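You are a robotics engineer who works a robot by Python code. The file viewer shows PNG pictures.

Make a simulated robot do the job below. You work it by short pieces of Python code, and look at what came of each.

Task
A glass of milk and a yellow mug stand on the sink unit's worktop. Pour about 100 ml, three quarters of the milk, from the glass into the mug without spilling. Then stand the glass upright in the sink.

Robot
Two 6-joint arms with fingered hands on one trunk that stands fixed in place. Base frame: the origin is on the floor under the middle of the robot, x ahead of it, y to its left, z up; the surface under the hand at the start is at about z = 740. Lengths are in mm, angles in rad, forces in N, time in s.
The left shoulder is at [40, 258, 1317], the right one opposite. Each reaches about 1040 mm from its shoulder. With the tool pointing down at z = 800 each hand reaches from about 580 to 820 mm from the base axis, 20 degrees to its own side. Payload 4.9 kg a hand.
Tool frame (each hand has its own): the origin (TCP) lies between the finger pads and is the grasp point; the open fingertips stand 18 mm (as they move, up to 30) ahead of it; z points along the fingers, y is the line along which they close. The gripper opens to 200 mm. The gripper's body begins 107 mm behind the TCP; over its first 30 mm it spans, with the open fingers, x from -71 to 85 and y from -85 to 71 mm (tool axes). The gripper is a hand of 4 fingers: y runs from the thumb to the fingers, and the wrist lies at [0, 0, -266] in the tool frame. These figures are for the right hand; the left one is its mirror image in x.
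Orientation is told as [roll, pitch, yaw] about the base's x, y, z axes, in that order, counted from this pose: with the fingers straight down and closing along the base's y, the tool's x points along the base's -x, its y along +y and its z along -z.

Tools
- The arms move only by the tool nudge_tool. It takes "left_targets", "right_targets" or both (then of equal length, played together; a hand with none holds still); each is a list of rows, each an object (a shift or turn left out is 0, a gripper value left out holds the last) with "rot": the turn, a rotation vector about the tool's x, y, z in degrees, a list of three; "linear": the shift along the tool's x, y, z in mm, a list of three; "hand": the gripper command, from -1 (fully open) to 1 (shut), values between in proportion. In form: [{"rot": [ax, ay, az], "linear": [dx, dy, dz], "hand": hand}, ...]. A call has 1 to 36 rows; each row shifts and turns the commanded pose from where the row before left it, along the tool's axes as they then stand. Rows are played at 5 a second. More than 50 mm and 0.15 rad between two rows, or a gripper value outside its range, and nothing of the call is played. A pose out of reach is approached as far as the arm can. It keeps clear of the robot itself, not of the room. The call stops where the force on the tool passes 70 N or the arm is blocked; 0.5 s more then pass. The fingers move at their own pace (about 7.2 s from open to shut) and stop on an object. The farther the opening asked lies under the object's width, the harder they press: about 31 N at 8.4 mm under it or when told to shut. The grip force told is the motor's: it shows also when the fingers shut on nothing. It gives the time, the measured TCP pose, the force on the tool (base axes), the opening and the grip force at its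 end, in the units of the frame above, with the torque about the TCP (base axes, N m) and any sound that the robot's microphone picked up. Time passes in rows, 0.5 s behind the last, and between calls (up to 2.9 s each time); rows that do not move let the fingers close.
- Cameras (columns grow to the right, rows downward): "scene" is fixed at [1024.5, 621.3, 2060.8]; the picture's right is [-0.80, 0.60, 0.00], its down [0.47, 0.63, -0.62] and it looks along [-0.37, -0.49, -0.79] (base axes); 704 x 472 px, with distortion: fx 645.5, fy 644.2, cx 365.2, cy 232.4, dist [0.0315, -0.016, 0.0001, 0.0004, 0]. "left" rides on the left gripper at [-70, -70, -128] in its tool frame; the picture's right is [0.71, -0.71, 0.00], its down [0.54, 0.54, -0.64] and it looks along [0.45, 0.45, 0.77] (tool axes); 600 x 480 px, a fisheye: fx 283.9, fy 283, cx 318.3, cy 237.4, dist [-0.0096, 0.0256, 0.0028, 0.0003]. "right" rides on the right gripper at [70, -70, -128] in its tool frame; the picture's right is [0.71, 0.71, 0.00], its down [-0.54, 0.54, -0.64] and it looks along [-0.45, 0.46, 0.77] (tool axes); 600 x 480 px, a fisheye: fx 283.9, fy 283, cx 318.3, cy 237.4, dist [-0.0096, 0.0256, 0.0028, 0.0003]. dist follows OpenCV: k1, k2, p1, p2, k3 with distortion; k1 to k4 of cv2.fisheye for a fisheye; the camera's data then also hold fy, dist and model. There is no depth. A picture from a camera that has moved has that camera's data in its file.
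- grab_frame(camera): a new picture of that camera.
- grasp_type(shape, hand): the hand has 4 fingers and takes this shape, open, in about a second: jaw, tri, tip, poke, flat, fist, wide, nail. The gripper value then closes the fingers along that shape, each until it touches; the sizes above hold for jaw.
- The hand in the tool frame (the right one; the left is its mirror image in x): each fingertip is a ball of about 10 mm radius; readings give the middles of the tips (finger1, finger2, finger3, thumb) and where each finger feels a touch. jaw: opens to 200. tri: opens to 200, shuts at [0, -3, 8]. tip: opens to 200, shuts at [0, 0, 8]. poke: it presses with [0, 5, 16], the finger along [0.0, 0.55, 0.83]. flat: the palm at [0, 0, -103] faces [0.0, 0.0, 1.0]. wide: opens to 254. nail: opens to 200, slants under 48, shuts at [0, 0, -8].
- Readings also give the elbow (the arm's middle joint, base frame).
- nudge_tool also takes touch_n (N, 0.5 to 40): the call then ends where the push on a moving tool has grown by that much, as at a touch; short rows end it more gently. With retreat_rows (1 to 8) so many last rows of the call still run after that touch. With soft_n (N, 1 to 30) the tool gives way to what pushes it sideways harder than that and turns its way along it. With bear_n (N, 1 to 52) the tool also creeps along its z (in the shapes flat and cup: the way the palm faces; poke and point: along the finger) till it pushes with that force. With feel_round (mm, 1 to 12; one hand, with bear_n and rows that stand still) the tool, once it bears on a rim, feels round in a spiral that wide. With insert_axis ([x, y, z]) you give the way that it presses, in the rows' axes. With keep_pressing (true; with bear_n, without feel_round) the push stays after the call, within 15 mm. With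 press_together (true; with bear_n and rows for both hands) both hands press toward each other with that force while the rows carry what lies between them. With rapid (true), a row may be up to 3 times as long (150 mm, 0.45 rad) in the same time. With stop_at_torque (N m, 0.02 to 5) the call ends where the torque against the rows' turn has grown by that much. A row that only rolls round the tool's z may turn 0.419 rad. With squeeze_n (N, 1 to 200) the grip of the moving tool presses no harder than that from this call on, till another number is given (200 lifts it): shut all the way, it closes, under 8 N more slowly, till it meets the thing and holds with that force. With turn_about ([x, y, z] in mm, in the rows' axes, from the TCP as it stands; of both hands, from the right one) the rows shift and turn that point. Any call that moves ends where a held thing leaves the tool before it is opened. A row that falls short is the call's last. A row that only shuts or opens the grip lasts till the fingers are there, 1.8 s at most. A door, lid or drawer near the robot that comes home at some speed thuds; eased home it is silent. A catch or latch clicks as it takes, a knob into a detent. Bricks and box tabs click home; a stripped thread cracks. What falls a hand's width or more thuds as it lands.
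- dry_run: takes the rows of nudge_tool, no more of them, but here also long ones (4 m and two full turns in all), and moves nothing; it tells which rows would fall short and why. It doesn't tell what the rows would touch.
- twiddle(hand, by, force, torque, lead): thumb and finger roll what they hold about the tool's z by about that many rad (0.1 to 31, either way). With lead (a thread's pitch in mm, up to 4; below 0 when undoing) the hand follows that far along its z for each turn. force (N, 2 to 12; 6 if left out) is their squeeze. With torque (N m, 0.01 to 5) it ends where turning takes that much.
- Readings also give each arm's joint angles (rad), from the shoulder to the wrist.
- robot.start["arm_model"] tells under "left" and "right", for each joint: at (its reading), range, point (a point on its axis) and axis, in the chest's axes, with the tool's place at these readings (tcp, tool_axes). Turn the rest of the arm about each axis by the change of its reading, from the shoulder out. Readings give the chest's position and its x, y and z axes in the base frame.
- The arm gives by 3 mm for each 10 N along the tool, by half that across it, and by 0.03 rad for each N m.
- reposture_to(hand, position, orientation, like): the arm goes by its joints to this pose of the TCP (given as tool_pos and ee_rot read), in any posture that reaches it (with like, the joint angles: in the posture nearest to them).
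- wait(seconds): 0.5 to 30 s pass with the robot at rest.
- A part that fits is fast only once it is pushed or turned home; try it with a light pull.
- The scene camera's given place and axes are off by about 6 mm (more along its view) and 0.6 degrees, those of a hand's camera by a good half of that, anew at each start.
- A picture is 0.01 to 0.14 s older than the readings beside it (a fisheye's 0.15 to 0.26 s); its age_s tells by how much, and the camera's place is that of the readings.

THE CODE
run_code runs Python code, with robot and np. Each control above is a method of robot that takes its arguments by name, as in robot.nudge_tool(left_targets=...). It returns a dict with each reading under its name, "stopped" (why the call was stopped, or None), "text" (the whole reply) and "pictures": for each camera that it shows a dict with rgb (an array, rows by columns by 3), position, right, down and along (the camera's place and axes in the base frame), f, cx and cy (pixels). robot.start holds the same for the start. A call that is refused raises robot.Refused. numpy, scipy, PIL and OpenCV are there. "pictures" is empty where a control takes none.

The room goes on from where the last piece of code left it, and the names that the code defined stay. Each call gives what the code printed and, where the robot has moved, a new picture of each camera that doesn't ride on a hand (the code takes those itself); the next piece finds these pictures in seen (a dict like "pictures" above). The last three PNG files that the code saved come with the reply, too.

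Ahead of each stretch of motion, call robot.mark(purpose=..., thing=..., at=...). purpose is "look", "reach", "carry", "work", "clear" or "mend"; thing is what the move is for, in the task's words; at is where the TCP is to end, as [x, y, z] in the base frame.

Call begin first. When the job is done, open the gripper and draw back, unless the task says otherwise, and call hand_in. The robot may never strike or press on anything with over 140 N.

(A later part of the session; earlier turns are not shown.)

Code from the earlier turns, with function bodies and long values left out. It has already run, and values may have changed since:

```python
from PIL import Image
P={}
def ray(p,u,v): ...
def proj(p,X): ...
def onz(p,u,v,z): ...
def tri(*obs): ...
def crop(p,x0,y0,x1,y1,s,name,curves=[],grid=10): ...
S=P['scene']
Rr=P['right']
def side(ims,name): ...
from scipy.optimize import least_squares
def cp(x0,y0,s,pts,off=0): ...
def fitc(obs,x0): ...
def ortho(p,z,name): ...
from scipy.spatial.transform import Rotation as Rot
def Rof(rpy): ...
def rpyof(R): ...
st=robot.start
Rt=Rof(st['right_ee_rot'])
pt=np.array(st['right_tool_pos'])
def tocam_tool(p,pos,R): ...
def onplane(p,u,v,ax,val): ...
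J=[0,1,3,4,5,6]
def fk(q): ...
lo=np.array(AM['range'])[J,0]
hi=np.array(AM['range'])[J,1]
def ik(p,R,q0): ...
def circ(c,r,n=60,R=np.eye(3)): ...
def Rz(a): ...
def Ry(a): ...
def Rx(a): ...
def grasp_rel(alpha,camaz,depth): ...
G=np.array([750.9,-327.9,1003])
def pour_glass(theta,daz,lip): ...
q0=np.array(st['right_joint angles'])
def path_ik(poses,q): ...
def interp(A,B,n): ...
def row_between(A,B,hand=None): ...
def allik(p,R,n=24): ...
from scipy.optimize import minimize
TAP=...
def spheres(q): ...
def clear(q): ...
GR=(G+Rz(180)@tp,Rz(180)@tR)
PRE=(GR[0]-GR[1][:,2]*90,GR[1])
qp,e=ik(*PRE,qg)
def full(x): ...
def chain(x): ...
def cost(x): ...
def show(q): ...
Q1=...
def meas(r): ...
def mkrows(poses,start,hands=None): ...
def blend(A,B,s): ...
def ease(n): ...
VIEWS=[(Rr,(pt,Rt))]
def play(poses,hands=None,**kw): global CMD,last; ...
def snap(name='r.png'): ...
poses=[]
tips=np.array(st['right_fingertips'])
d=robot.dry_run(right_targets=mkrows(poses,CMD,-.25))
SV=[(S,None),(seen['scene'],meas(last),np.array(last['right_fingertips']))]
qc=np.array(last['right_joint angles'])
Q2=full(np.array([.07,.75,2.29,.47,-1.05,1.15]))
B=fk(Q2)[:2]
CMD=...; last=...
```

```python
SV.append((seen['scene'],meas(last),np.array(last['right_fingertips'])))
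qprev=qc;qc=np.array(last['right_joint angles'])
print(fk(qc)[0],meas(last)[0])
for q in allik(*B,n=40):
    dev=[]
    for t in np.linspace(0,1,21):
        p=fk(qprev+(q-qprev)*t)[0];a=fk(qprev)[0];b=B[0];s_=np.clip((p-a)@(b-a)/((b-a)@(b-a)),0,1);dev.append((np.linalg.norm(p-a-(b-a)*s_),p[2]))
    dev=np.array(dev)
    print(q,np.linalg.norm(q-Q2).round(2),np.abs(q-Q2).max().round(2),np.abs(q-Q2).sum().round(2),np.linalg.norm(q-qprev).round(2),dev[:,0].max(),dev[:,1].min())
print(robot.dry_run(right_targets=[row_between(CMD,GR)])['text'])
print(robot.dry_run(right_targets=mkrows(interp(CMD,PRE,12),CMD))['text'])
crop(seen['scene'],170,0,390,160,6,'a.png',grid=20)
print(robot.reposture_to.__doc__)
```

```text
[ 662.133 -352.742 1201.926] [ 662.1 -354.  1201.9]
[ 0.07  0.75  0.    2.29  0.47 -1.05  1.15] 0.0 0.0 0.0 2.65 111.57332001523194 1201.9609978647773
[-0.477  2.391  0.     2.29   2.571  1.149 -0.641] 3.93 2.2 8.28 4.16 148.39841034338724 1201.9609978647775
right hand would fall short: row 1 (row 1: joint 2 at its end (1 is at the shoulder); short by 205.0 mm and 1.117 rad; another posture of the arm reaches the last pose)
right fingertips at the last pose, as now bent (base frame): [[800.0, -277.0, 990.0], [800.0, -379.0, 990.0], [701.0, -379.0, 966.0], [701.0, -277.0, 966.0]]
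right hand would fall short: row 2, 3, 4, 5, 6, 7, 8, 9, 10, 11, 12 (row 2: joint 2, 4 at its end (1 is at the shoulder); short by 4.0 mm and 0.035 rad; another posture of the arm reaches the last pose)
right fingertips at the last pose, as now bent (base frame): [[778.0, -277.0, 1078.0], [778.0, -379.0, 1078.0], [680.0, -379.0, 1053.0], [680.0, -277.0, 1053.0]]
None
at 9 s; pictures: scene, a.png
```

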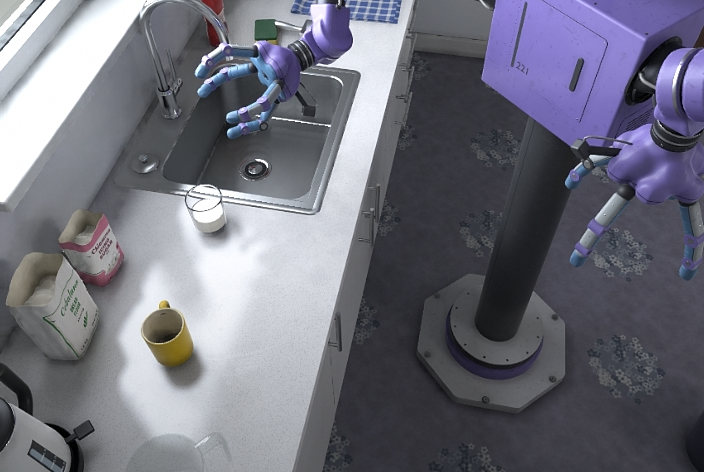

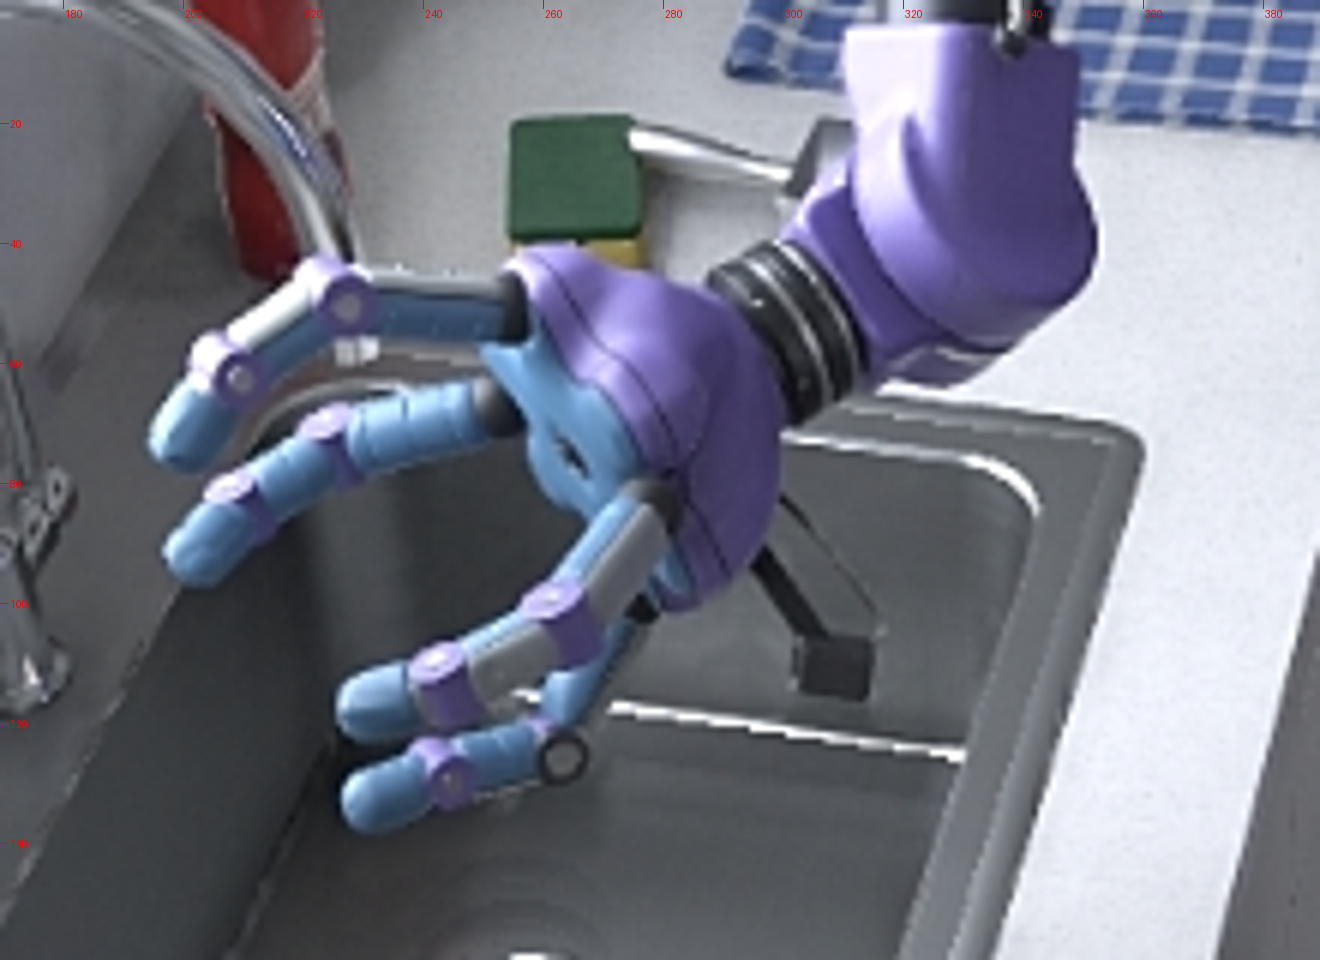

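```python
def evalhop(qa,qb,n=13):
    Q=[qa+(qb-qa)*t for t in np.linspace(0,1,n)];F=[fk(q) for q in Q];Pp=np.array([f[0] for f in F]);a,b=Pp[0],Pp[-1]
    s_=np.clip((Pp-a)@(b-a)/((b-a)@(b-a)),0,1);dev=np.linalg.norm(Pp-a-np.outer(s_,b-a),axis=1).max()
    return dict(clear=min(clear(q) for q in Q),dev=dev,sink=min(a[2],b[2])-Pp[:,2].min(),elz=min(f[2][3][2] for f in F),L=np.linalg.norm(np.diff(Pp,axis=0),axis=1).sum(),end=b.round(),z=F[-1][1][:,2].round(2))
res_={}
for ez in [1010,1060,1090]:
    def cost(x):
        q=full(x);e=evalhop(qc,q,9);p,R,_=fk(q)
        c=e['L']+np.linalg.norm(p-PRE[0])+120*np.linalg.norm(Rot.from_matrix(R@PRE[1].T).as_rotvec())
        c+=.3*max(0,110-e['clear'])**2+.3*max(0,e['dev']-160)**2+.3*max(0,e['sink']-25)**2+.3*max(0,ez-e['elz'])**2+3000*max(0,x[1]-.4)**2
        return c
    s=minimize(cost,[.5,.2,2.2,.75,-1.75,1.1],method='L-BFGS-B',bounds=list(zip(lo+.15,hi-.15)),options=dict(maxiter=60));res_[ez]=s.x
    print(ez,s.x,round(s.fun),evalhop(qc,full(s.x)))
    print([q[J].round(2) for q in allik(*fk(full(s.x))[:2])])
print(proj(S,np.array([[73,-631,1298],[83,-573,1119],[92,-512,1047]])))
```

```text
1010 [ 0.529  0.254  1.937  1.062 -2.241  1.681] 356 {'clear': np.float64(108.59277281534526), 'dev': np.float64(82.68202381448523), 'sink': np.float64(2.509404569874505), 'elz': np.float64(1021.660114004609), 'L': np.float64(264.32186876977966), 'end': array([ 691., -323., 1100.]), 'z': array([ 0.62,  0.  , -0.79])}
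[array([ 0.53,  0.25,  1.94,  1.06, -2.24,  1.68])]
1060 [ 0.631  0.397  1.88   1.473 -2.358  1.873] 375 {'clear': np.float64(105.59251424933663), 'dev': np.float64(82.81448097399905), 'sink': np.float64(4.017785187133995), 'elz': np.float64(1058.307927071375), 'L': np.float64(247.75625760610725), 'end': array([ 684., -323., 1139.]), 'z': array([ 0.56,  0.17, -0.81])}
[array([ 0.63,  0.4 ,  1.88,  1.47, -2.36,  1.87])]
1090 [ 0.743  0.414  1.822  1.68  -2.514  2.014] 412 {'clear': np.float64(105.6708252340722), 'dev': np.float64(87.67437364837221), 'sink': np.float64(9.667394861553248), 'elz': np.float64(1086.2208484930327), 'L': np.float64(245.19260438101927), 'end': array([ 684., -322., 1182.]), 'z': array([ 0.53,  0.22, -0.82])}
[array([ 0.74,  0.41,  1.82,  1.68, -2.51,  2.01])]
[[370.069 -85.382]
 [380.045  -5.625]
 [390.98   30.931]]
at 9 s; pictures: none, as the robot has not moved
```

```python
Q2=full(res_[1060]);B=fk(Q2)[:2]
for t in np.linspace(0,1,7):show(qc+(Q2-qc)*t)
robot.mark(purpose='reach',thing='glass of milk',at=GR[0].tolist())
try:
    last=robot.reposture_to(hand='right',position=B[0].tolist(),orientation=rpyof(B[1]).tolist(),like=Q2.tolist())
    print(last['text']);CMD=B;print(meas(last)[0]-B[0]);snap()
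except robot.Refused as e: print('refused',e)
```

```text
[-0.48  2.38  2.29  2.56  1.15 -0.64] [ 662. -353. 1202.] [ 0.99 -0.01 -0.15] cam [ 0.81 -0.55  0.2 ] el [ 194. -515. 1543.] w [ 399. -351. 1242.] 129
[-0.29  2.05  2.22  2.38  0.57 -0.22] [ 663. -311. 1243.] [ 0.93  0.33 -0.14] cam [ 0.94 -0.32  0.03] el [ 121. -589. 1473.] w [ 415. -398. 1280.] 137
[-0.11  1.72  2.15  2.2  -0.02  0.2 ] [ 640. -292. 1253.] [ 0.81  0.55 -0.19] cam [ 0.99 -0.1  -0.12] el [  79. -627. 1369.] w [ 424. -438. 1303.] 132
[ 0.08  1.39  2.09  2.02 -0.6   0.62] [ 626. -294. 1226.] [ 0.71  0.63 -0.32] cam [ 0.95 -0.   -0.31] el [  78. -625. 1253.] w [ 437. -461. 1310.] 116
[ 0.26  1.06  2.02  1.84 -1.19  1.03] [ 634. -307. 1180.] [ 0.65  0.57 -0.5 ] cam [ 0.86 -0.07 -0.51] el [ 119. -583. 1149.] w [ 461. -460. 1312.] 106
[ 0.45  0.73  1.95  1.66 -1.77  1.45] [ 659. -320. 1143.] [ 0.61  0.41 -0.68] cam [ 0.69 -0.26 -0.67] el [ 190. -506. 1080.] w [ 497. -429. 1323.] 113
[ 0.63  0.4   1.88  1.47 -2.36  1.87] [ 684. -323. 1139.] [ 0.56  0.17 -0.81] cam [ 0.48 -0.5  -0.72] el [ 269. -402. 1058.] w [ 535. -367. 1355.] 154
refused it found no way there; nothing moved
at 9 s; pictures: scene
```

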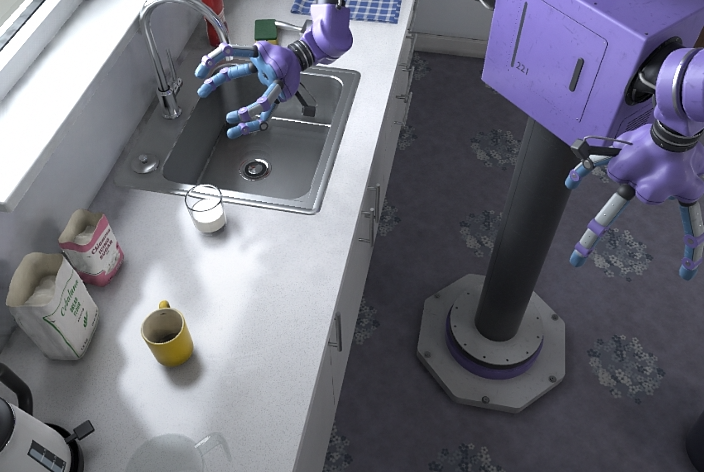

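```python
print(evalhop(qprev,qc))
for x in [res_[1010],res_[1060],res_[1090],[.3,.4,2.15,.7,-1.6,1.1],[.6,.2,1.8,2.5,1.9,0]]:
    Bx=fk(full(np.array(x)))[:2]
    print(np.round(x,2),Bx[0].round(),robot.dry_run(right_targets=[row_between(CMD,Bx)])['text'].split('\n')[0])
im=Image.fromarray(seen['scene']['rgb'][0:160,330:704]).resize((374*4,640),Image.BICUBIC)
Image.fromarray((255*(np.array(im)/255.)**.6).astype('uint8')).save('a.png')
```

```text
{'clear': np.float64(128.57318918335457), 'dev': np.float64(148.14034982460404), 'sink': np.float64(0.0), 'elz': np.float64(1542.6182227717882), 'L': np.float64(489.2601475172286), 'end': array([ 662., -353., 1202.]), 'z': array([ 0.99, -0.01, -0.15])}
[ 0.53  0.25  1.94  1.06 -2.24  1.68] [ 691. -323. 1100.] right hand would fall short: row 1 (row 1: joint 2 at its end (1 is at the shoulder); short by 86.0 mm and 0.698 rad; another posture of the arm reaches the last pose)
[ 0.63  0.4   1.88  1.47 -2.36  1.87] [ 684. -323. 1139.] right hand would fall short: row 1 (row 1: joint 2, 4 at its end (1 is at the shoulder); short by 52.0 mm and 0.785 rad; another posture of the arm reaches the last pose)
[ 0.74  0.41  1.82  1.68 -2.51  2.01] [ 684. -322. 1182.] right hand would fall short: row 1 (row 1: joint 4 at its end (1 is at the shoulder); short by 31.0 mm and 0.855 rad; another posture of the arm reaches the last pose)
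[ 0.3   0.4   2.15  0.7  -1.6   1.1 ] [ 692. -345. 1147.] right hand would fall short: row 1 (row 1: joint 2 at its end (1 is at the shoulder); short by 32.0 mm and 0.175 rad; another posture of the arm reaches the last pose)
[0.6 0.2 1.8 2.5 1.9 0. ] [ 760. -380. 1132.] right hand would fall short: row 1 (row 1: joint 4 at its end (1 is at the shoulder); short by 58.0 mm and 1.414 rad; another posture of the arm reaches the last pose)
at 9 s; pictures: scene, a.png
```

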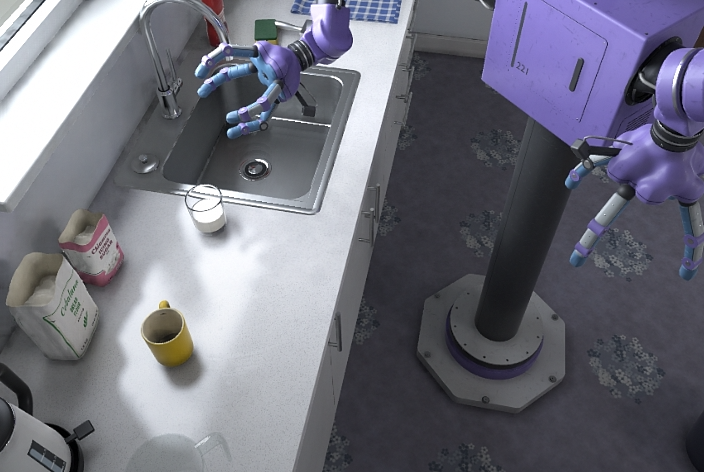

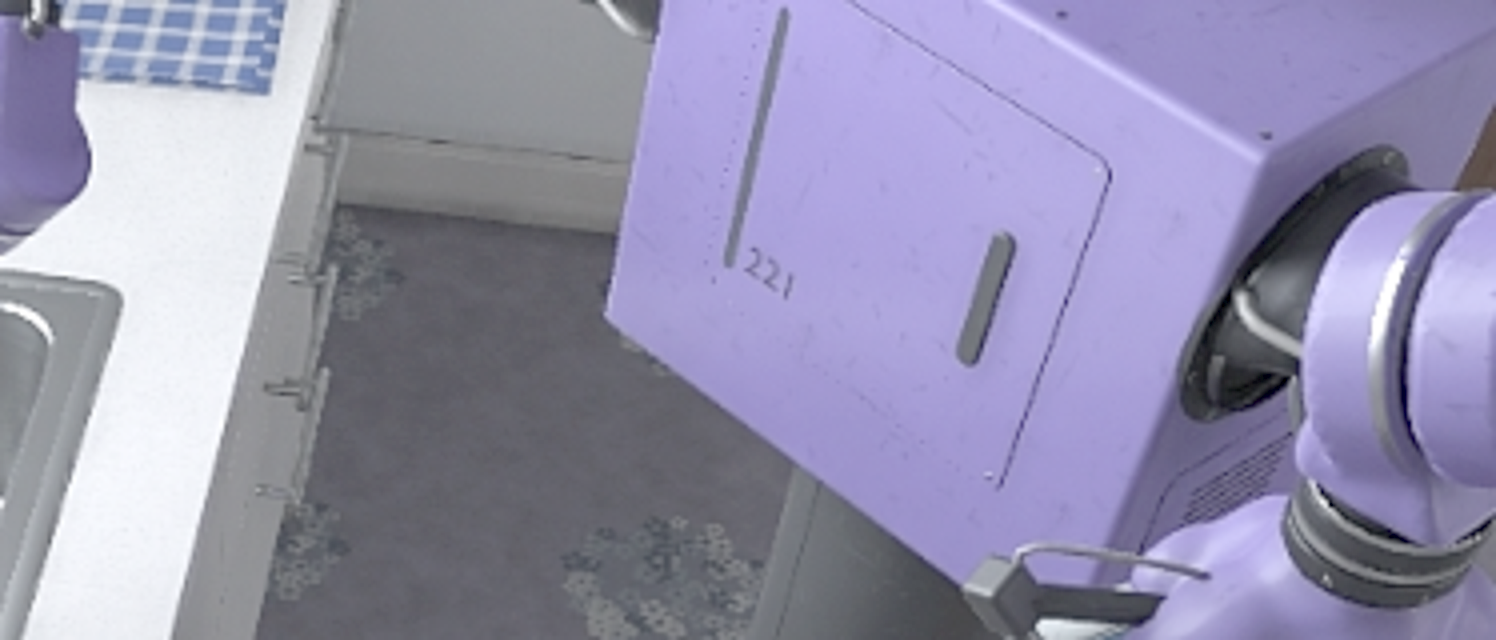

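```python
cands=[]
for al,back,dy in [(14,70,0),(20,80,0),(20,80,8),(25,85,12),(25,100,18),(30,110,22)]:
    tp_,tR_=grasp_rel(al,-90,25);R_=Rx(dy)@Rz(180)@tR_;p_=G+[0,0,-25]-R_[:,2]*(8+back)
    q,e=ik(p_,R_,qp);tl=min((p_+R_@np.array(t))[2] for t in last['right_fingertips'])-11
    print(al,back,dy,q[J].round(2),round(e,1),round(tl),{k:np.round(v,2) for k,v in evalhop(qc,q).items()});cands.append(q)
    for o in allik(p_,R_):
        if np.abs(o-q).max()>.1:print('     other',o[J].round(2),{k:np.round(v) for k,v in evalhop(qc,o).items()})
```

```text
14 70 0 [ 0.83  0.15  1.4   1.23 -2.64  1.85] 0.0 1023 {'clear': np.float64(10.81), 'dev': np.float64(91.87), 'sink': np.float64(14.97), 'elz': np.float64(1070.91), 'L': np.float64(437.72), 'end': array([ 732., -328., 1054.]), 'z': array([ 0.24,  0.  , -0.97])}
     other [0.83 0.15 1.4  2.18 2.64 2.8 ] {'clear': np.float64(-60.0), 'dev': np.float64(461.0), 'sink': np.float64(20.0), 'elz': np.float64(1071.0), 'L': np.float64(1213.0), 'end': array([ 732., -328., 1054.]), 'z': array([ 0.,  0., -1.])}
20 80 0 [ 0.74  0.17  1.56  1.2  -2.56  1.81] 0.0 1025 {'clear': np.float64(36.26), 'dev': np.float64(69.34), 'sink': np.float64(10.66), 'elz': np.float64(1056.06), 'L': np.float64(360.56), 'end': array([ 721., -328., 1061.]), 'z': array([ 0.34,  0.  , -0.94])}
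     other [0.74 0.17 1.56 2.28 2.56 2.9 ] {'clear': np.float64(-84.0), 'dev': np.float64(419.0), 'sink': np.float64(17.0), 'elz': np.float64(1056.0), 'L': np.float64(1095.0), 'end': array([ 721., -328., 1061.]), 'z': array([ 0.,  0., -1.])}
20 80 8 [ 0.74  0.28  1.53  1.38 -2.48  1.84] 0.0 1017 {'clear': np.float64(31.58), 'dev': np.float64(73.86), 'sink': np.float64(0.47), 'elz': np.float64(1067.23), 'L': np.float64(354.36), 'end': array([ 721., -339., 1060.]), 'z': array([ 0.34,  0.13, -0.93])}
25 85 12 [ 0.65  0.37  1.63  1.41 -2.3   1.79] 0.0 1011 {'clear': np.float64(42.19), 'dev': np.float64(67.71), 'sink': np.float64(0.0), 'elz': np.float64(1060.08), 'L': np.float64(314.29), 'end': array([ 712., -345., 1060.]), 'z': array([ 0.42,  0.19, -0.89])}
25 100 18 [ 0.64  0.47  1.62  1.56 -2.24  1.81] 0.0 1017 {'clear': np.float64(38.53), 'dev': np.float64(70.12), 'sink': np.float64(0.0), 'elz': np.float64(1070.41), 'L': np.float64(306.24), 'end': array([ 705., -358., 1071.]), 'z': array([ 0.42,  0.28, -0.86])}
30 110 22 [ 0.53  0.59  1.71  1.59 -2.    1.75] 0.0 1013 {'clear': np.float64(45.73), 'dev': np.float64(64.07), 'sink': np.float64(0.0), 'elz': np.float64(1066.51), 'L': np.float64(278.16), 'end': array([ 692., -366., 1073.]), 'z': array([ 0.5 ,  0.32, -0.8 ])}
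at 9 s; pictures: none, as the robot has not moved
```

```python
cands=[]
for p_,al,dy in [((700,-235,1075),30,15),((690,-200,1090),30,20),((700,-260,1160),32,15),((690,-220,1230),38,20),((680,-240,1320),50,25)]:
    tp_,tR_=grasp_rel(al,-90,25);R_=Rx(dy)@Rz(180)@tR_;p_=np.array(p_,float)
    q,e=ik(p_,R_,qp);ev=evalhop(qc,q)
    print(q[J].round(2),round(e,1),{k:np.round(v,2).tolist() for k,v in ev.items()});ok=e<1 and ev['clear']>70
    for o in allik(p_,R_):
        if np.abs(o-q).max()>.1:
            e2=evalhop(qc,o);print('     other',o[J].round(2),{k:np.round(v).tolist() for k,v in e2.items()});ok=False
    if ok:cands.append((p_,R_,q))
robot.mark(purpose='reach',thing='glass of milk',at=GR[0].tolist())
for p_,R_,q in cands:
    try:
        last=robot.reposture_to(hand='right',position=p_.tolist(),orientation=rpyof(R_).tolist(),like=q.tolist())
        print(last['text']);CMD=(p_,R_);print(meas(last)[0]-p_);snap();break
    except robot.Refused as e: print('refused',p_,e)
```

```text
[ 0.59  0.12  1.81  1.22 -2.34  1.88] 0.0 {'clear': 82.7, 'dev': 63.58, 'sink': 2.96, 'elz': 1020.53, 'L': 299.75, 'end': [700.0, -235.0, 1075.0], 'z': [0.5, 0.22, -0.84]}
     other [ 0.59  0.12  1.81  2.63  2.34 -2.99] {'clear': -94.0, 'dev': 329.0, 'sink': 30.0, 'elz': 1021.0, 'L': 946.0, 'end': [700.0, -235.0, 1075.0], 'z': [0.0, 0.0, -1.0]}
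[ 0.59  0.07  1.85  1.28 -2.37  1.97] 0.0 {'clear': 91.21, 'dev': 67.09, 'sink': 5.38, 'elz': 1016.12, 'L': 299.54, 'end': [690.0, -200.0, 1090.0], 'z': [0.5, 0.3, -0.81]}
     other [ 0.59  0.07  1.85  2.64  2.37 -2.95] {'clear': -95.0, 'dev': 317.0, 'sink': 44.0, 'elz': 1016.0, 'L': 952.0, 'end': [690.0, -200.0, 1090.0], 'z': [0.0, 0.0, -1.0]}
[ 0.73  0.2   1.82  1.47 -2.54  2.09] 0.0 {'clear': 100.25, 'dev': 80.04, 'sink': 13.47, 'elz': 1056.49, 'L': 261.85, 'end': [700.0, -260.0, 1160.0], 'z': [0.53, 0.22, -0.82]}
[ 0.79  0.12  1.91  1.5  -2.61  2.24] 0.0 {'clear': 126.68, 'dev': 72.09, 'sink': 4.46, 'elz': 1061.55, 'L': 270.56, 'end': [690.0, -220.0, 1230.0], 'z': [0.62, 0.27, -0.74]}
[ 0.85  0.24  2.02  1.47 -2.43  2.26] 0.0 {'clear': 128.57, 'dev': 71.95, 'sink': 0.0, 'elz': 1086.6, 'L': 269.63, 'end': [680.0, -240.0, 1320.0], 'z': [0.77, 0.27, -0.58]}
     other [ 0.85  0.24  2.02  2.75  2.43 -2.74] {'clear': -58.0, 'dev': 301.0, 'sink': 0.0, 'elz': 1087.0, 'L': 796.0, 'end': [680.0, -240.0, 1320.0], 'z': [1.0, 0.0, -1.0]}
refused [ 700. -260. 1160.] it found no way there; nothing moved
refused [ 690. -220. 1230.] it found no way there; nothing moved
at 9 s; pictures: scene
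```

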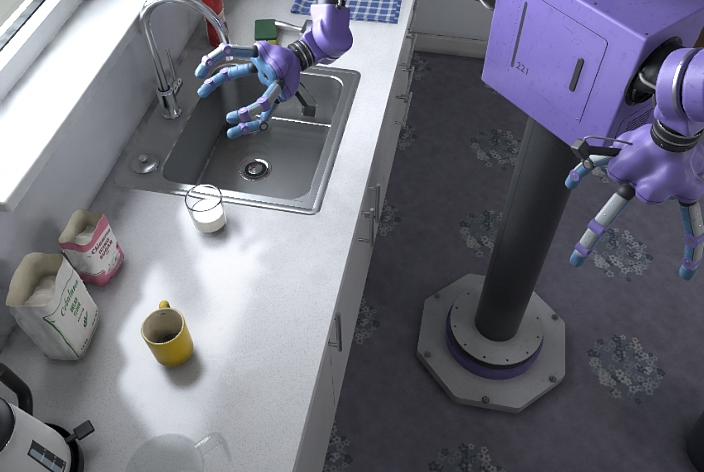

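```python
def dry(poses,start=None):
    t=robot.dry_run(right_targets=mkrows(poses,CMD if start is None else start))
    return t
Q2=full(res_[1060])
poses=[fk(qc+(Q2-qc)*t)[:2] for t in np.linspace(0,1,31)[1:]]
d=dry(poses);print(d.keys());print(d['text'])
for i,t in enumerate(np.linspace(0,1,31)[1:]):print(i+1,(qc+(Q2-qc)*t)[J].round(2))
print(onz(S,412,52,0),onz(S,485,58,0))
```

```text
dict_keys(['stopped', 'text', 'every row is in reach', 'right fingertips at the last pose, as now bent (base frame)', 'pictures'])
every row is in reach
right fingertips at the last pose, as now bent (base frame): [[726.0, -273.0, 1170.0], [733.0, -373.0, 1154.0], [649.0, -370.0, 1096.0], [642.0, -270.0, 1112.0]]
1 [-0.44  2.32  2.28  2.53  1.03 -0.56]
2 [-0.4   2.25  2.26  2.49  0.92 -0.47]
3 [-0.37  2.19  2.25  2.45  0.8  -0.39]
4 [-0.33  2.12  2.24  2.42  0.68 -0.31]
5 [-0.29  2.05  2.22  2.38  0.57 -0.22]
6 [-0.26  1.99  2.21  2.35  0.45 -0.14]
7 [-0.22  1.92  2.19  2.31  0.33 -0.06]
8 [-0.18  1.85  2.18  2.27  0.21  0.03]
9 [-0.15  1.79  2.17  2.24  0.1   0.11]
10 [-0.11  1.72  2.15  2.2  -0.02  0.2 ]
11 [-0.07  1.66  2.14  2.16 -0.14  0.28]
12 [-0.03  1.59  2.13  2.13 -0.25  0.36]
13 [ 0.    1.52  2.11  2.09 -0.37  0.45]
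14 [ 0.04  1.46  2.1   2.05 -0.49  0.53]
15 [ 0.08  1.39  2.09  2.02 -0.6   0.62]
16 [ 0.11  1.32  2.07  1.98 -0.72  0.7 ]
17 [ 0.15  1.26  2.06  1.95 -0.84  0.78]
18 [ 0.19  1.19  2.04  1.91 -0.95  0.87]
19 [ 0.22  1.13  2.03  1.87 -1.07  0.95]
20 [ 0.26  1.06  2.02  1.84 -1.19  1.03]
21 [ 0.3   0.99  2.    1.8  -1.31  1.12]
22 [ 0.33  0.93  1.99  1.76 -1.42  1.2 ]
23 [ 0.37  0.86  1.98  1.73 -1.54  1.29]
24 [ 0.41  0.79  1.96  1.69 -1.66  1.37]
25 [ 0.45  0.73  1.95  1.66 -1.77  1.45]
26 [ 0.48  0.66  1.94  1.62 -1.89  1.54]
27 [ 0.52  0.6   1.92  1.58 -2.01  1.62]
28 [ 0.56  0.53  1.91  1.55 -2.12  1.71]
29 [ 0.59  0.46  1.89  1.51 -2.24  1.79]
30 [ 0.63  0.4   1.88  1.47 -2.36  1.87]
[ -845.458 -1473.806     0.   ] [-1112.061 -1210.481     0.   ]
at 9 s; pictures: scene
```

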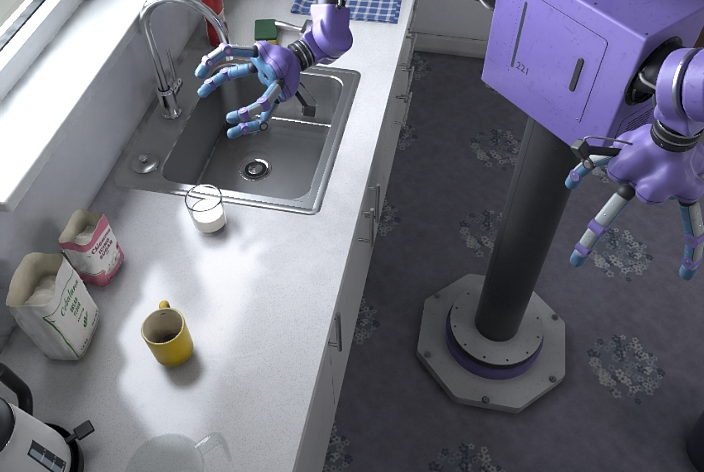

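```python
def ik_free(p,R,q0_):
    def res(x):
        a,B,_=fk(full(x));return np.r_[a-p,300*Rot.from_matrix(B@R.T).as_rotvec()]
    s=least_squares(res,np.array(q0_));x=(s.x+np.pi)%(2*np.pi)-np.pi;return x,np.linalg.norm(s.fun)
for x in [[.28,1.03,2.03,1.8,-1.25,1.1],[.28,1.03,2.03,1.5,-1.25,1.1],[.28,1.03,2.03,1.65,-1.25,1.4],[.28,1.03,2.03,1.8,-1.5,1.5],[.28,1.03,2.03,2.0,-1.25,1.1]]:
    q=full(np.array(x));p,R,_=fk(q)
    print(x,{k:np.round(v,2).tolist() for k,v in evalhop(qc,q).items()})
    for sd in [[-.2,2.1,2.03,-.3,.8,2.5],[-.2,2.1,2.03,3,-.8,-.5]]:print('    ',*ik_free(p,R,sd))
```

```text
[0.28, 1.03, 2.03, 1.8, -1.25, 1.1] {'clear': 110.35, 'dev': 74.82, 'sink': 0.0, 'elz': 1141.4, 'L': 181.98, 'end': [633.0, -305.0, 1178.0], 'z': [0.65, 0.55, -0.52]}
     [-0.281  2.112  2.03  -0.02   0.27   2.714] 2.4426715868035686e-13
     [-0.281  2.112  2.03  -3.027 -0.27  -0.291] 6.20464365626146e-13
[0.28, 1.03, 2.03, 1.5, -1.25, 1.1] {'clear': 82.39, 'dev': 87.82, 'sink': 0.0, 'elz': 1141.4, 'L': 221.55, 'end': [666.0, -366.0, 1172.0], 'z': [0.77, 0.32, -0.54]}
     [-0.281  2.112  2.03  -1.65   0.113 -2.018] 5.8127057903327396e-12
     [-0.281  2.111  2.03   1.548 -0.113  1.18 ] 1.4060727004447736e-11
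[0.28, 1.03, 2.03, 1.65, -1.25, 1.4] {'clear': 96.18, 'dev': 87.11, 'sink': 0.0, 'elz': 1141.4, 'L': 198.69, 'end': [651.0, -335.0, 1173.0], 'z': [0.72, 0.44, -0.54]}
     [-0.281  2.111  2.03   2.785 -0.146  0.338] 1.3493545876287489e-12
     [-0.281  2.111  2.03   2.785 -0.146  0.338] 3.2033399148737965e-13
[0.28, 1.03, 2.03, 1.8, -1.5, 1.5] {'clear': 90.0, 'dev': 86.49, 'sink': 0.0, 'elz': 1141.4, 'L': 223.43, 'end': [612.0, -334.0, 1134.0], 'z': [0.57, 0.45, -0.69]}
     [-0.281  2.112  2.03  -0.783  0.376 -2.611] 3.680484289492743e-13
     [-0.281  2.111  2.03   2.547 -0.376  0.721] 2.88540417837836e-13
[0.28, 1.03, 2.03, 2.0, -1.25, 1.1] {'clear': 114.22, 'dev': 58.91, 'sink': 0.0, 'elz': 1141.4, 'L': 173.58, 'end': [608.0, -269.0, 1193.0], 'z': [0.55, 0.69, -0.47]}
     [-0.281  2.112  2.03   0.152  0.458  2.553] 2.2234699690729116e-12
     [-0.281  2.112  2.03  -2.757 -0.458 -0.356] 3.260888950383517e-13
at 9 s; pictures: none, as the robot has not moved
```

```python
x=np.array([.28,1.03,2.05,2.0,-1.48,1.5])
for i in range(8):
    p,R,_=fk(full(x));a,_=ik_free(p,R,[-.2,2.1,2.03,-.3,.6,3.1]);b,_=ik_free(p,R,[-.2,2.1,2.03,3.1,-.6,0.2])
    x[5]-=(a[5]%(2*np.pi))-np.pi; x[3]-=.3*((b[3]%(2*np.pi))-np.pi)
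q=full(x);p_,R_,_=fk(q);ev=evalhop(qc,q);print(x,a,b,ev)
if ev['clear']>80:
    robot.mark(purpose='reach',thing='glass of milk',at=GR[0].tolist())
    try:
        last=robot.reposture_to(hand='right',position=p_.tolist(),orientation=rpyof(R_).tolist(),like=q.tolist())
        print(last['text']);CMD=(p_,R_);print(meas(last)[0]-p_);snap()
    except robot.Refused as e: print('refused',p_,e)
```

```text
[ 0.28   1.03   2.05   2.067 -1.48   1.438] [-0.268  2.112  2.05  -0.279  0.546  3.141] [-0.268  2.111  2.05   3.141 -0.546  0.278] {'clear': np.float64(121.25182706852266), 'dev': np.float64(66.2983176349077), 'sink': np.float64(0.0), 'elz': np.float64(1141.3972424503786), 'L': np.float64(206.3516735326978), 'end': array([ 573., -270., 1158.]), 'z': array([ 0.44,  0.66, -0.61])}
time: 14.0
left_tool_pos: [328.5, 362.4, 1286.5]
left_ee_rot: [-0.001, -0.001, 0.0]
left_wrist_force: [0.3, 0.7, 0.9]
left_ft_torque: [0.0, -0.01, 0.0]
left_gripper_width: 199.9
left_finger_force: 0.0
left_shape: jaw
left_fingertips: [[-109.6, 0.5, 7.7], [-0.3, 110.3, 8.2], [110.5, 0.1, 7.6], [0.1, -109.5, 8.4]]
left_joint angles: [0.419, 2.32, 0.0, 2.264, -1.295, 1.792, -1.641]
left_elbow: [-29.6, 530.9, 1563.0]
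right_tool_pos: [569.6, -272.1, 1159.1]
right_ee_rot: [0.149, 0.925, -2.012]
right_wrist_force: [0.1, -0.1, 0.5]
right_ft_torque: [0.01, 0.0, -0.03]
right_gripper_width: 124.5
right_finger_force: 0.0
right_shape: jaw
right_fingertips: [[71.4, -0.5, 7.8], [0.4, 72.2, 7.9], [-72.0, 0.5, 7.7], [0.1, -71.8, 7.9]]
right_joint angles: [-0.211, 2.004, 0.0, 2.089, 2.88, -0.517, 0.471]
right_elbow: [107.4, -596.4, 1463.3]
chest position: [-0.2, 0.2, 1316.8]
chest axes: [[1.0, 0.0, 0.0001], [0.0, 1.0, 0.0001], [-0.0001, -0.0001, 1.0]]
[-3.223 -2.23   1.234]
at 14 s; pictures: scene, r.png
```

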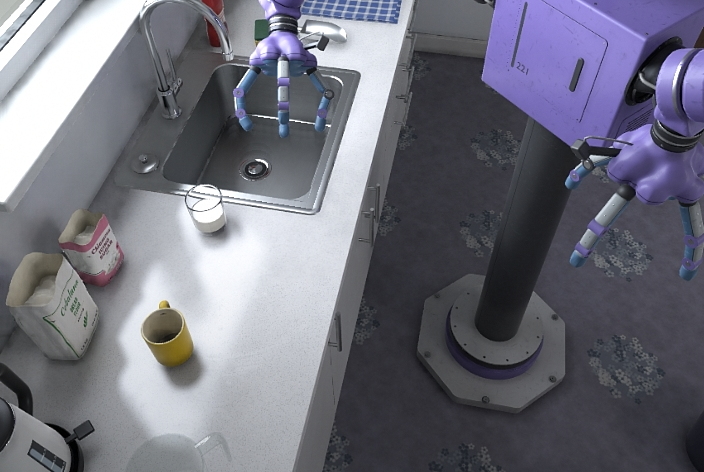

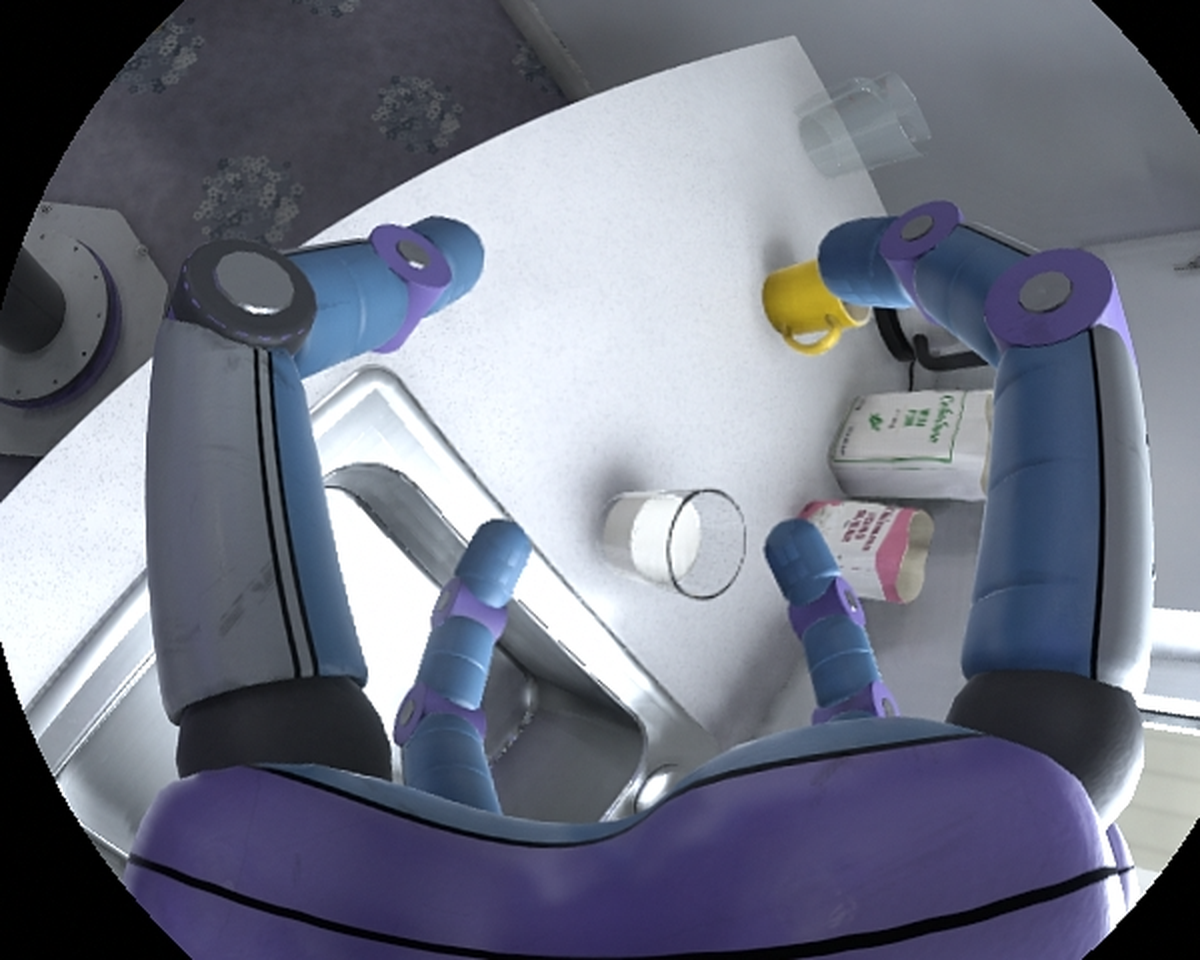

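```python
SV.append((seen['scene'],meas(last),np.array(last['right_fingertips'])))
qc=np.array(last['right_joint angles'])
print(np.degrees(Rot.from_matrix(meas(last)[1]@CMD[1].T).as_rotvec()))
pl=np.array(last['left_tool_pos']);Rl=Rof(last['left_ee_rot']);wl=pl-266*Rl[:,2]
TL=tocam_tool(P['left'],pl,Rl)
def camat(T,pos,R):
    q=dict(T);q['position']=pos+R@T['position']
    for k in ['right','down','along']:q[k]=R@T[k]
    return q
tg=np.array([[75,-630,1300],[75,-700,1500],[75,-700,1100],[0,-700,1400],[200,-850,1400]])
def cost(v):
    R=Rot.from_rotvec(v).as_matrix()@Rl;pos=wl+266*R[:,2];uv=proj(camat(TL,pos,R),tg)
    c=np.linalg.norm(v)+1e-3*(np.maximum(0,200-uv[:,0])**2+np.maximum(0,uv[:,0]-440)**2+np.maximum(0,15-uv[:,1])**2+np.maximum(0,uv[:,1]-275)**2).sum()
    return c+1e-3*max(0,380-pos[0])**2
s=minimize(cost,[-.8,-.3,.8]);v=s.x;R=Rot.from_rotvec(v).as_matrix()@Rl;pos=wl+266*R[:,2]
print(np.degrees(v),np.degrees(np.linalg.norm(v)),pos,proj(camat(TL,pos,R),tg),camat(TL,pos,R)['position'])
lposes=[]
for t in ease(17):
    R=Rot.from_rotvec(v*t).as_matrix()@Rl;lposes.append((wl+266*R[:,2],R))
print(robot.dry_run(left_targets=mkrows(lposes,(pl,Rl)))['text'])
print(onplane(S,482,79,1,-181),onplane(S,644,37,1,181))
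```

```text
[-0.017 -1.709 -1.37 ]
[-73.346   4.752  26.05 ] 77.97952012926366 [ 378.896  113.69  1473.757] [[384.785 192.379]
 [441.602 173.449]
 [338.685 194.622]
 [419.239 197.373]
 [407.547 134.939]] [ 445.27   238.611 1553.732]
every row is in reach
left fingertips at the last pose, as now bent (base frame): [[481.0, 138.0, 1438.0], [340.0, 130.0, 1372.0], [281.0, 76.0, 1505.0], [422.0, 84.0, 1571.0]]
[  86.098 -181.    1098.401] [ 142.215  181.    1438.582]
at 14 s; pictures: scene
```

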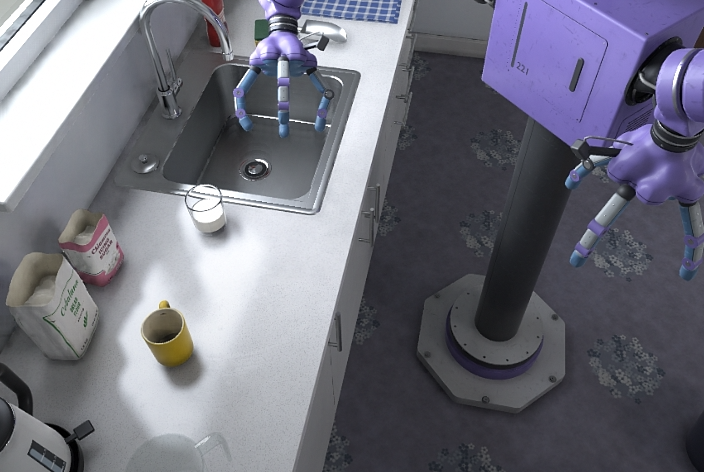

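```python
robot.mark(purpose='look',thing='room for the right elbow on the way to the glass',at=lposes[-1][0].tolist())
last=robot.nudge_tool(left_targets=mkrows(lposes,(pl,Rl)));print(last['stopped'],last['left_tool_pos'],last['right_tool_pos'],last['right_joint angles'])
def snapL(name='l.png',curves=[]):
    p=robot.grab_frame(camera='left')['pictures']['left'];crop(p,0,0,600,480,2,name,curves,grid=0);return p
elp=np.array([fk(qc+(Q2-qc)*t)[2][3] for t in np.linspace(0,1,20)])
Lp=snapL(curves=[(elp,(255,0,0))]);crop(Lp,220,40,520,290,4,'a.png',[(elp,(255,0,0))],grid=0)
```

```text
None [380.4, 114.9, 1473.5] [569.7, -271.8, 1159.3] [-0.211, 2.004, 0.0, 2.089, 2.88, -0.517, 0.471]
at 18 s; pictures: scene, l.png, a.png
```

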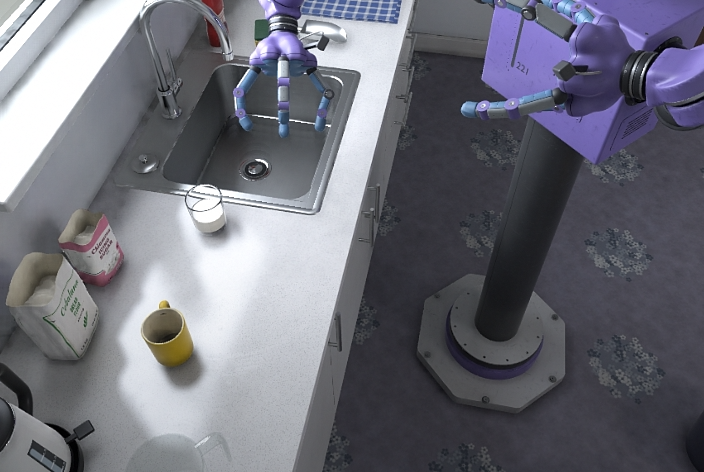

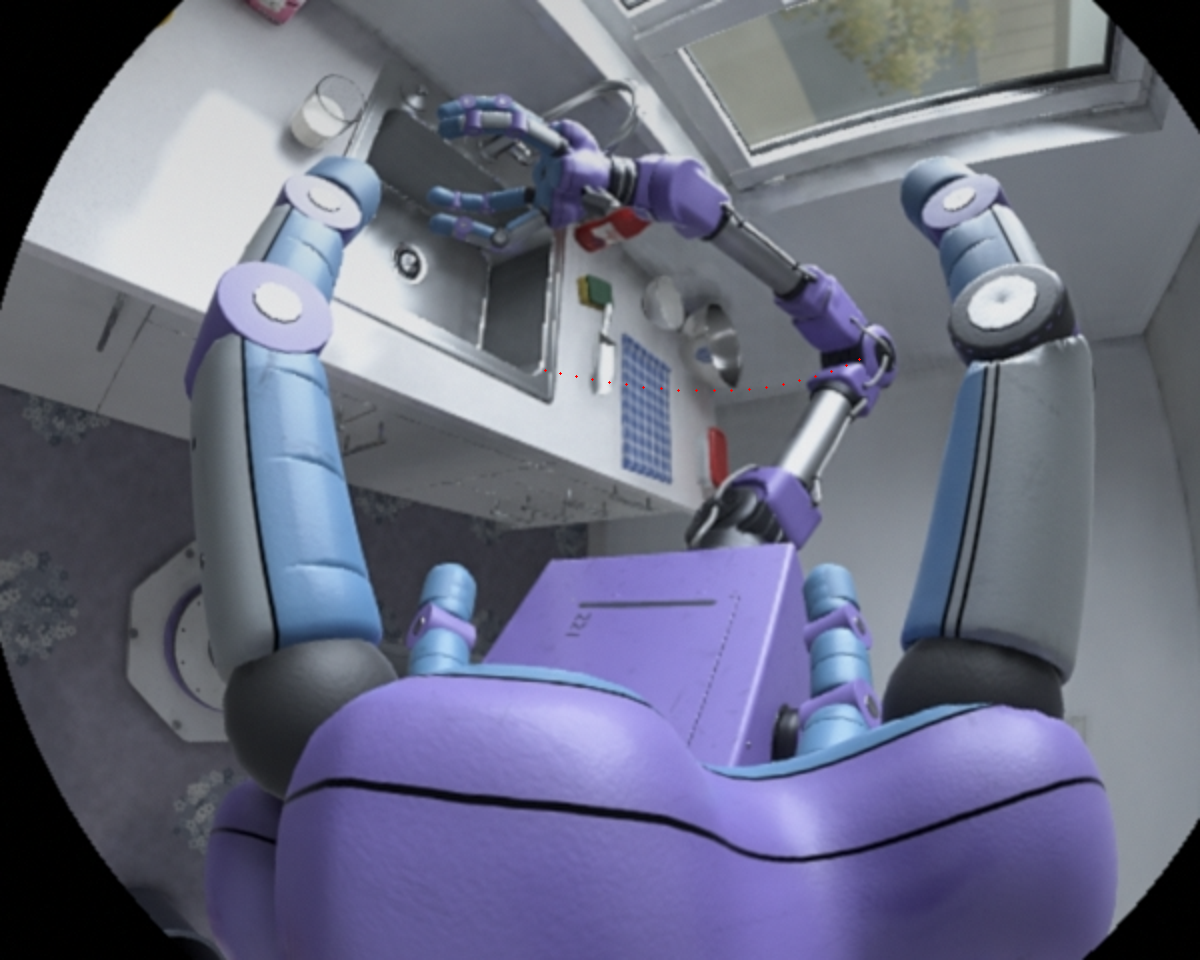

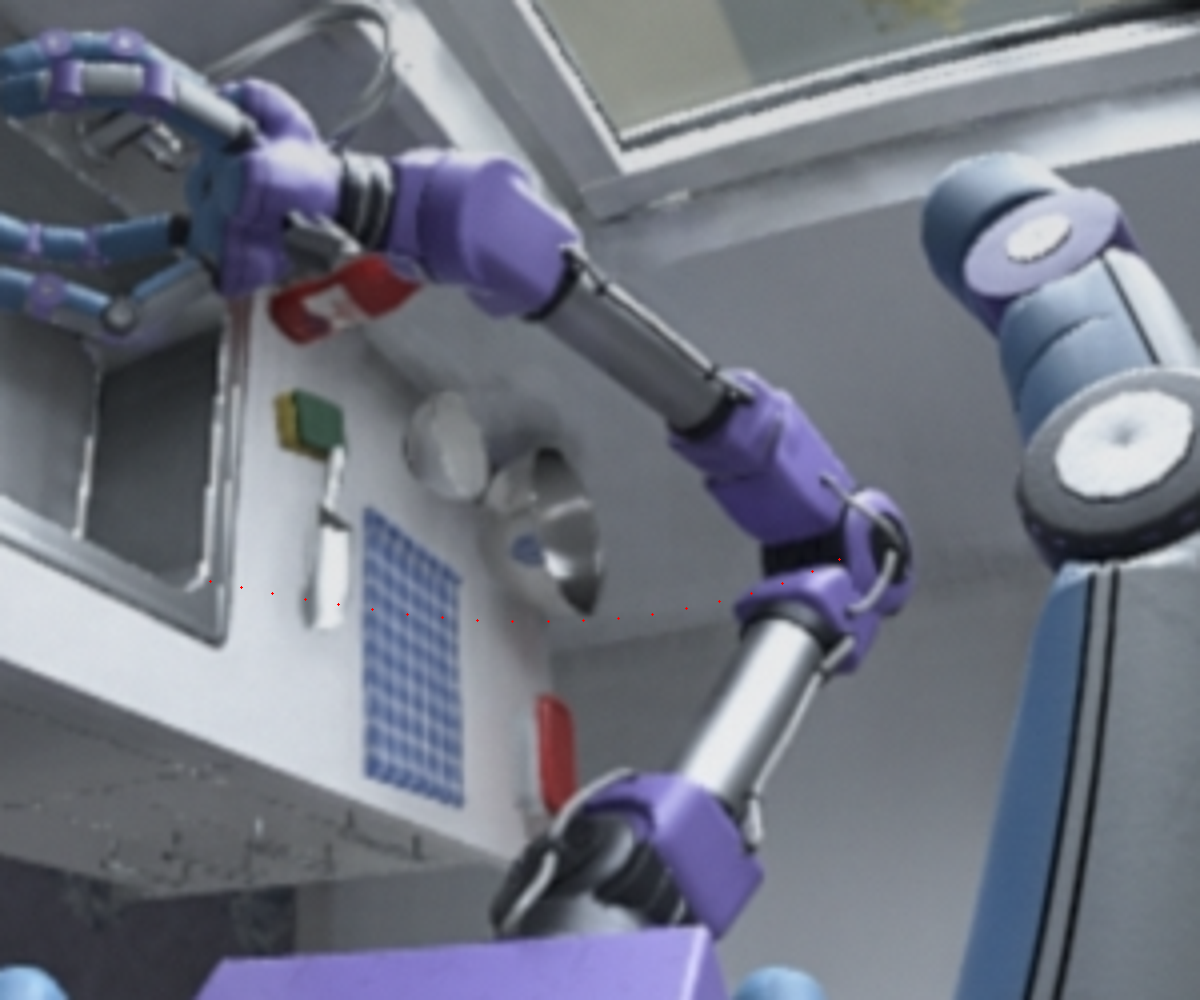

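```python
from scipy.interpolate import CubicSpline
CMD=meas(last)
tp_,tR_=grasp_rel(22,-90,25);R_=Rx(3)@Rz(180)@tR_;p_=G+[0,0,-25]-R_[:,2]*(8+92)
qp2,e=ik(p_,R_,qp);print(qp2,e)
qs=qc.copy();qs[4]=2.86
cs=CubicSpline([0,.33,.7,1],[qs,full(np.array([.07,1.43,2.07,2.35,-1.05,.9])),full(np.array([.48,.62,1.92,1.62,-1.92,1.52])),qp2],bc_type='natural')
n=30;tt=np.linspace(0,1,n+1)[1:];tt=.35*tt+.65*ease(n)
off=CMD[0]-fk(qs)[0];print(off,np.degrees(Rot.from_matrix(CMD[1]@fk(qs)[1].T).as_rotvec()))
poses=[]
for t in tt:
    q=cs(t);p,R,_=fk(q);poses.append((p+off*max(0,1-t*4)+np.array([0,-2.,0])*np.exp(-((q[1]-1.57)/.25)**2),R))
for t in tt[1::2]:show(cs(t))
d=dry(poses);print(d['text'])
print([ (poses[-1][0]+poses[-1][1]@np.array(t)).round() for t in last['right_fingertips']])
rows=mkrows(poses,CMD);print(max(np.linalg.norm(r['linear']) for r in rows),max(np.linalg.norm(r['rot']) for r in rows))
V=VIEWS[-1][0];crop(V,290,225,390,315,10,'a.png',[(circ(G,39),(255,0,0)),(circ([G[0],G[1],912],35),(0,0,255))])
```

```text
[ 0.719  0.227  0.     1.615  1.299 -2.539  1.85 ] 5.172776590924102e-13
[0.257 0.766 0.719] [ 0.945  0.563 -0.327]
[-0.19  1.95  2.09  2.82 -0.56  0.51] [ 565. -272. 1162.] [ 0.46  0.66 -0.59] cam [ 0.64  0.03 -0.77] el [  98. -604. 1448.] w [ 442. -448. 1319.] 127
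[-0.15  1.88  2.09  2.75 -0.63  0.56] [ 558. -271. 1166.] [ 0.45  0.68 -0.58] cam [ 0.65  0.06 -0.76] el [  90. -613. 1425.] w [ 440. -453. 1320.] 124
[-0.1   1.78  2.09  2.67 -0.72  0.63] [ 552. -271. 1170.] [ 0.43  0.71 -0.56] cam [ 0.65  0.1  -0.75] el [  81. -623. 1392.] w [ 438. -459. 1319.] 121
[-0.05  1.67  2.08  2.56 -0.83  0.72] [ 546. -272. 1171.] [ 0.41  0.72 -0.56] cam [ 0.66  0.12 -0.74] el [  74. -630. 1351.] w [ 436. -464. 1319.] 118
[ 0.03  1.52  2.08  2.43 -0.96  0.83] [ 545. -275. 1168.] [ 0.41  0.72 -0.56] cam [ 0.68  0.13 -0.72] el [  73. -631. 1299.] w [ 437. -467. 1317.] 115
[ 0.11  1.35  2.06  2.27 -1.13  0.96] [ 553. -280. 1161.] [ 0.42  0.7  -0.57] cam [ 0.7   0.1  -0.71] el [  82. -622. 1238.] w [ 442. -467. 1314.] 111
[ 0.21  1.15  2.04  2.09 -1.33  1.11] [ 573. -286. 1151.] [ 0.46  0.65 -0.6 ] cam [ 0.72  0.04 -0.69] el [ 104. -598. 1174.] w [ 452. -460. 1312.] 109
[ 0.31  0.94  2.01  1.91 -1.54  1.27] [ 605. -294. 1141.] [ 0.51  0.57 -0.64] cam [ 0.72 -0.07 -0.69] el [ 138. -560. 1119.] w [ 469. -447. 1311.] 112
[ 0.41  0.75  1.97  1.74 -1.76  1.41] [ 640. -303. 1133.] [ 0.56  0.47 -0.68] cam [ 0.7  -0.19 -0.69] el [ 178. -513. 1080.] w [ 491. -429. 1314.] 112
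[ 0.49  0.59  1.91  1.6  -1.95  1.54] [ 669. -312. 1124.] [ 0.58  0.37 -0.73] cam [ 0.64 -0.3  -0.71] el [ 216. -467. 1060.] w [ 516. -411. 1317.] 120
[ 0.56  0.47  1.84  1.49 -2.12  1.64] [ 689. -320. 1111.] [ 0.56  0.28 -0.78] cam [ 0.55 -0.4  -0.73] el [ 245. -428. 1054.] w [ 542. -394. 1319.] 126
[ 0.62  0.38  1.77  1.42 -2.27  1.72] [ 702. -327. 1097.] [ 0.51  0.2  -0.84] cam [ 0.47 -0.47 -0.75] el [ 268. -397. 1054.] w [ 566. -380. 1319.] 136
[ 0.66  0.31  1.7   1.36 -2.39  1.78] [ 708. -331. 1085.] [ 0.46  0.13 -0.88] cam [ 0.39 -0.53 -0.75] el [ 284. -373. 1057.] w [ 587. -366. 1318.] 148
[ 0.7   0.26  1.65  1.32 -2.48  1.82] [ 712. -332. 1076.] [ 0.41  0.08 -0.91] cam [ 0.33 -0.57 -0.75] el [ 296. -354. 1061.] w [ 603. -355. 1317.] 159
[ 0.72  0.23  1.62  1.3  -2.54  1.85] [ 713. -333. 1071.] [ 0.37  0.05 -0.93] cam [ 0.29 -0.6  -0.75] el [ 304. -342. 1065.] w [ 614. -346. 1317.] 168
every row is in reach
right fingertips at the last pose, as now bent (base frame): [[764.0, -276.0, 1078.0], [767.0, -378.0, 1072.0], [671.0, -378.0, 1037.0], [669.0, -276.0, 1042.0]]
[array([ 763., -283., 1085.]), array([ 764., -384., 1080.]), array([ 669., -383., 1042.]), array([ 669., -281., 1047.])]
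18.649043164934092 3.887527818879474
at 18 s; pictures: scene, a.png
```

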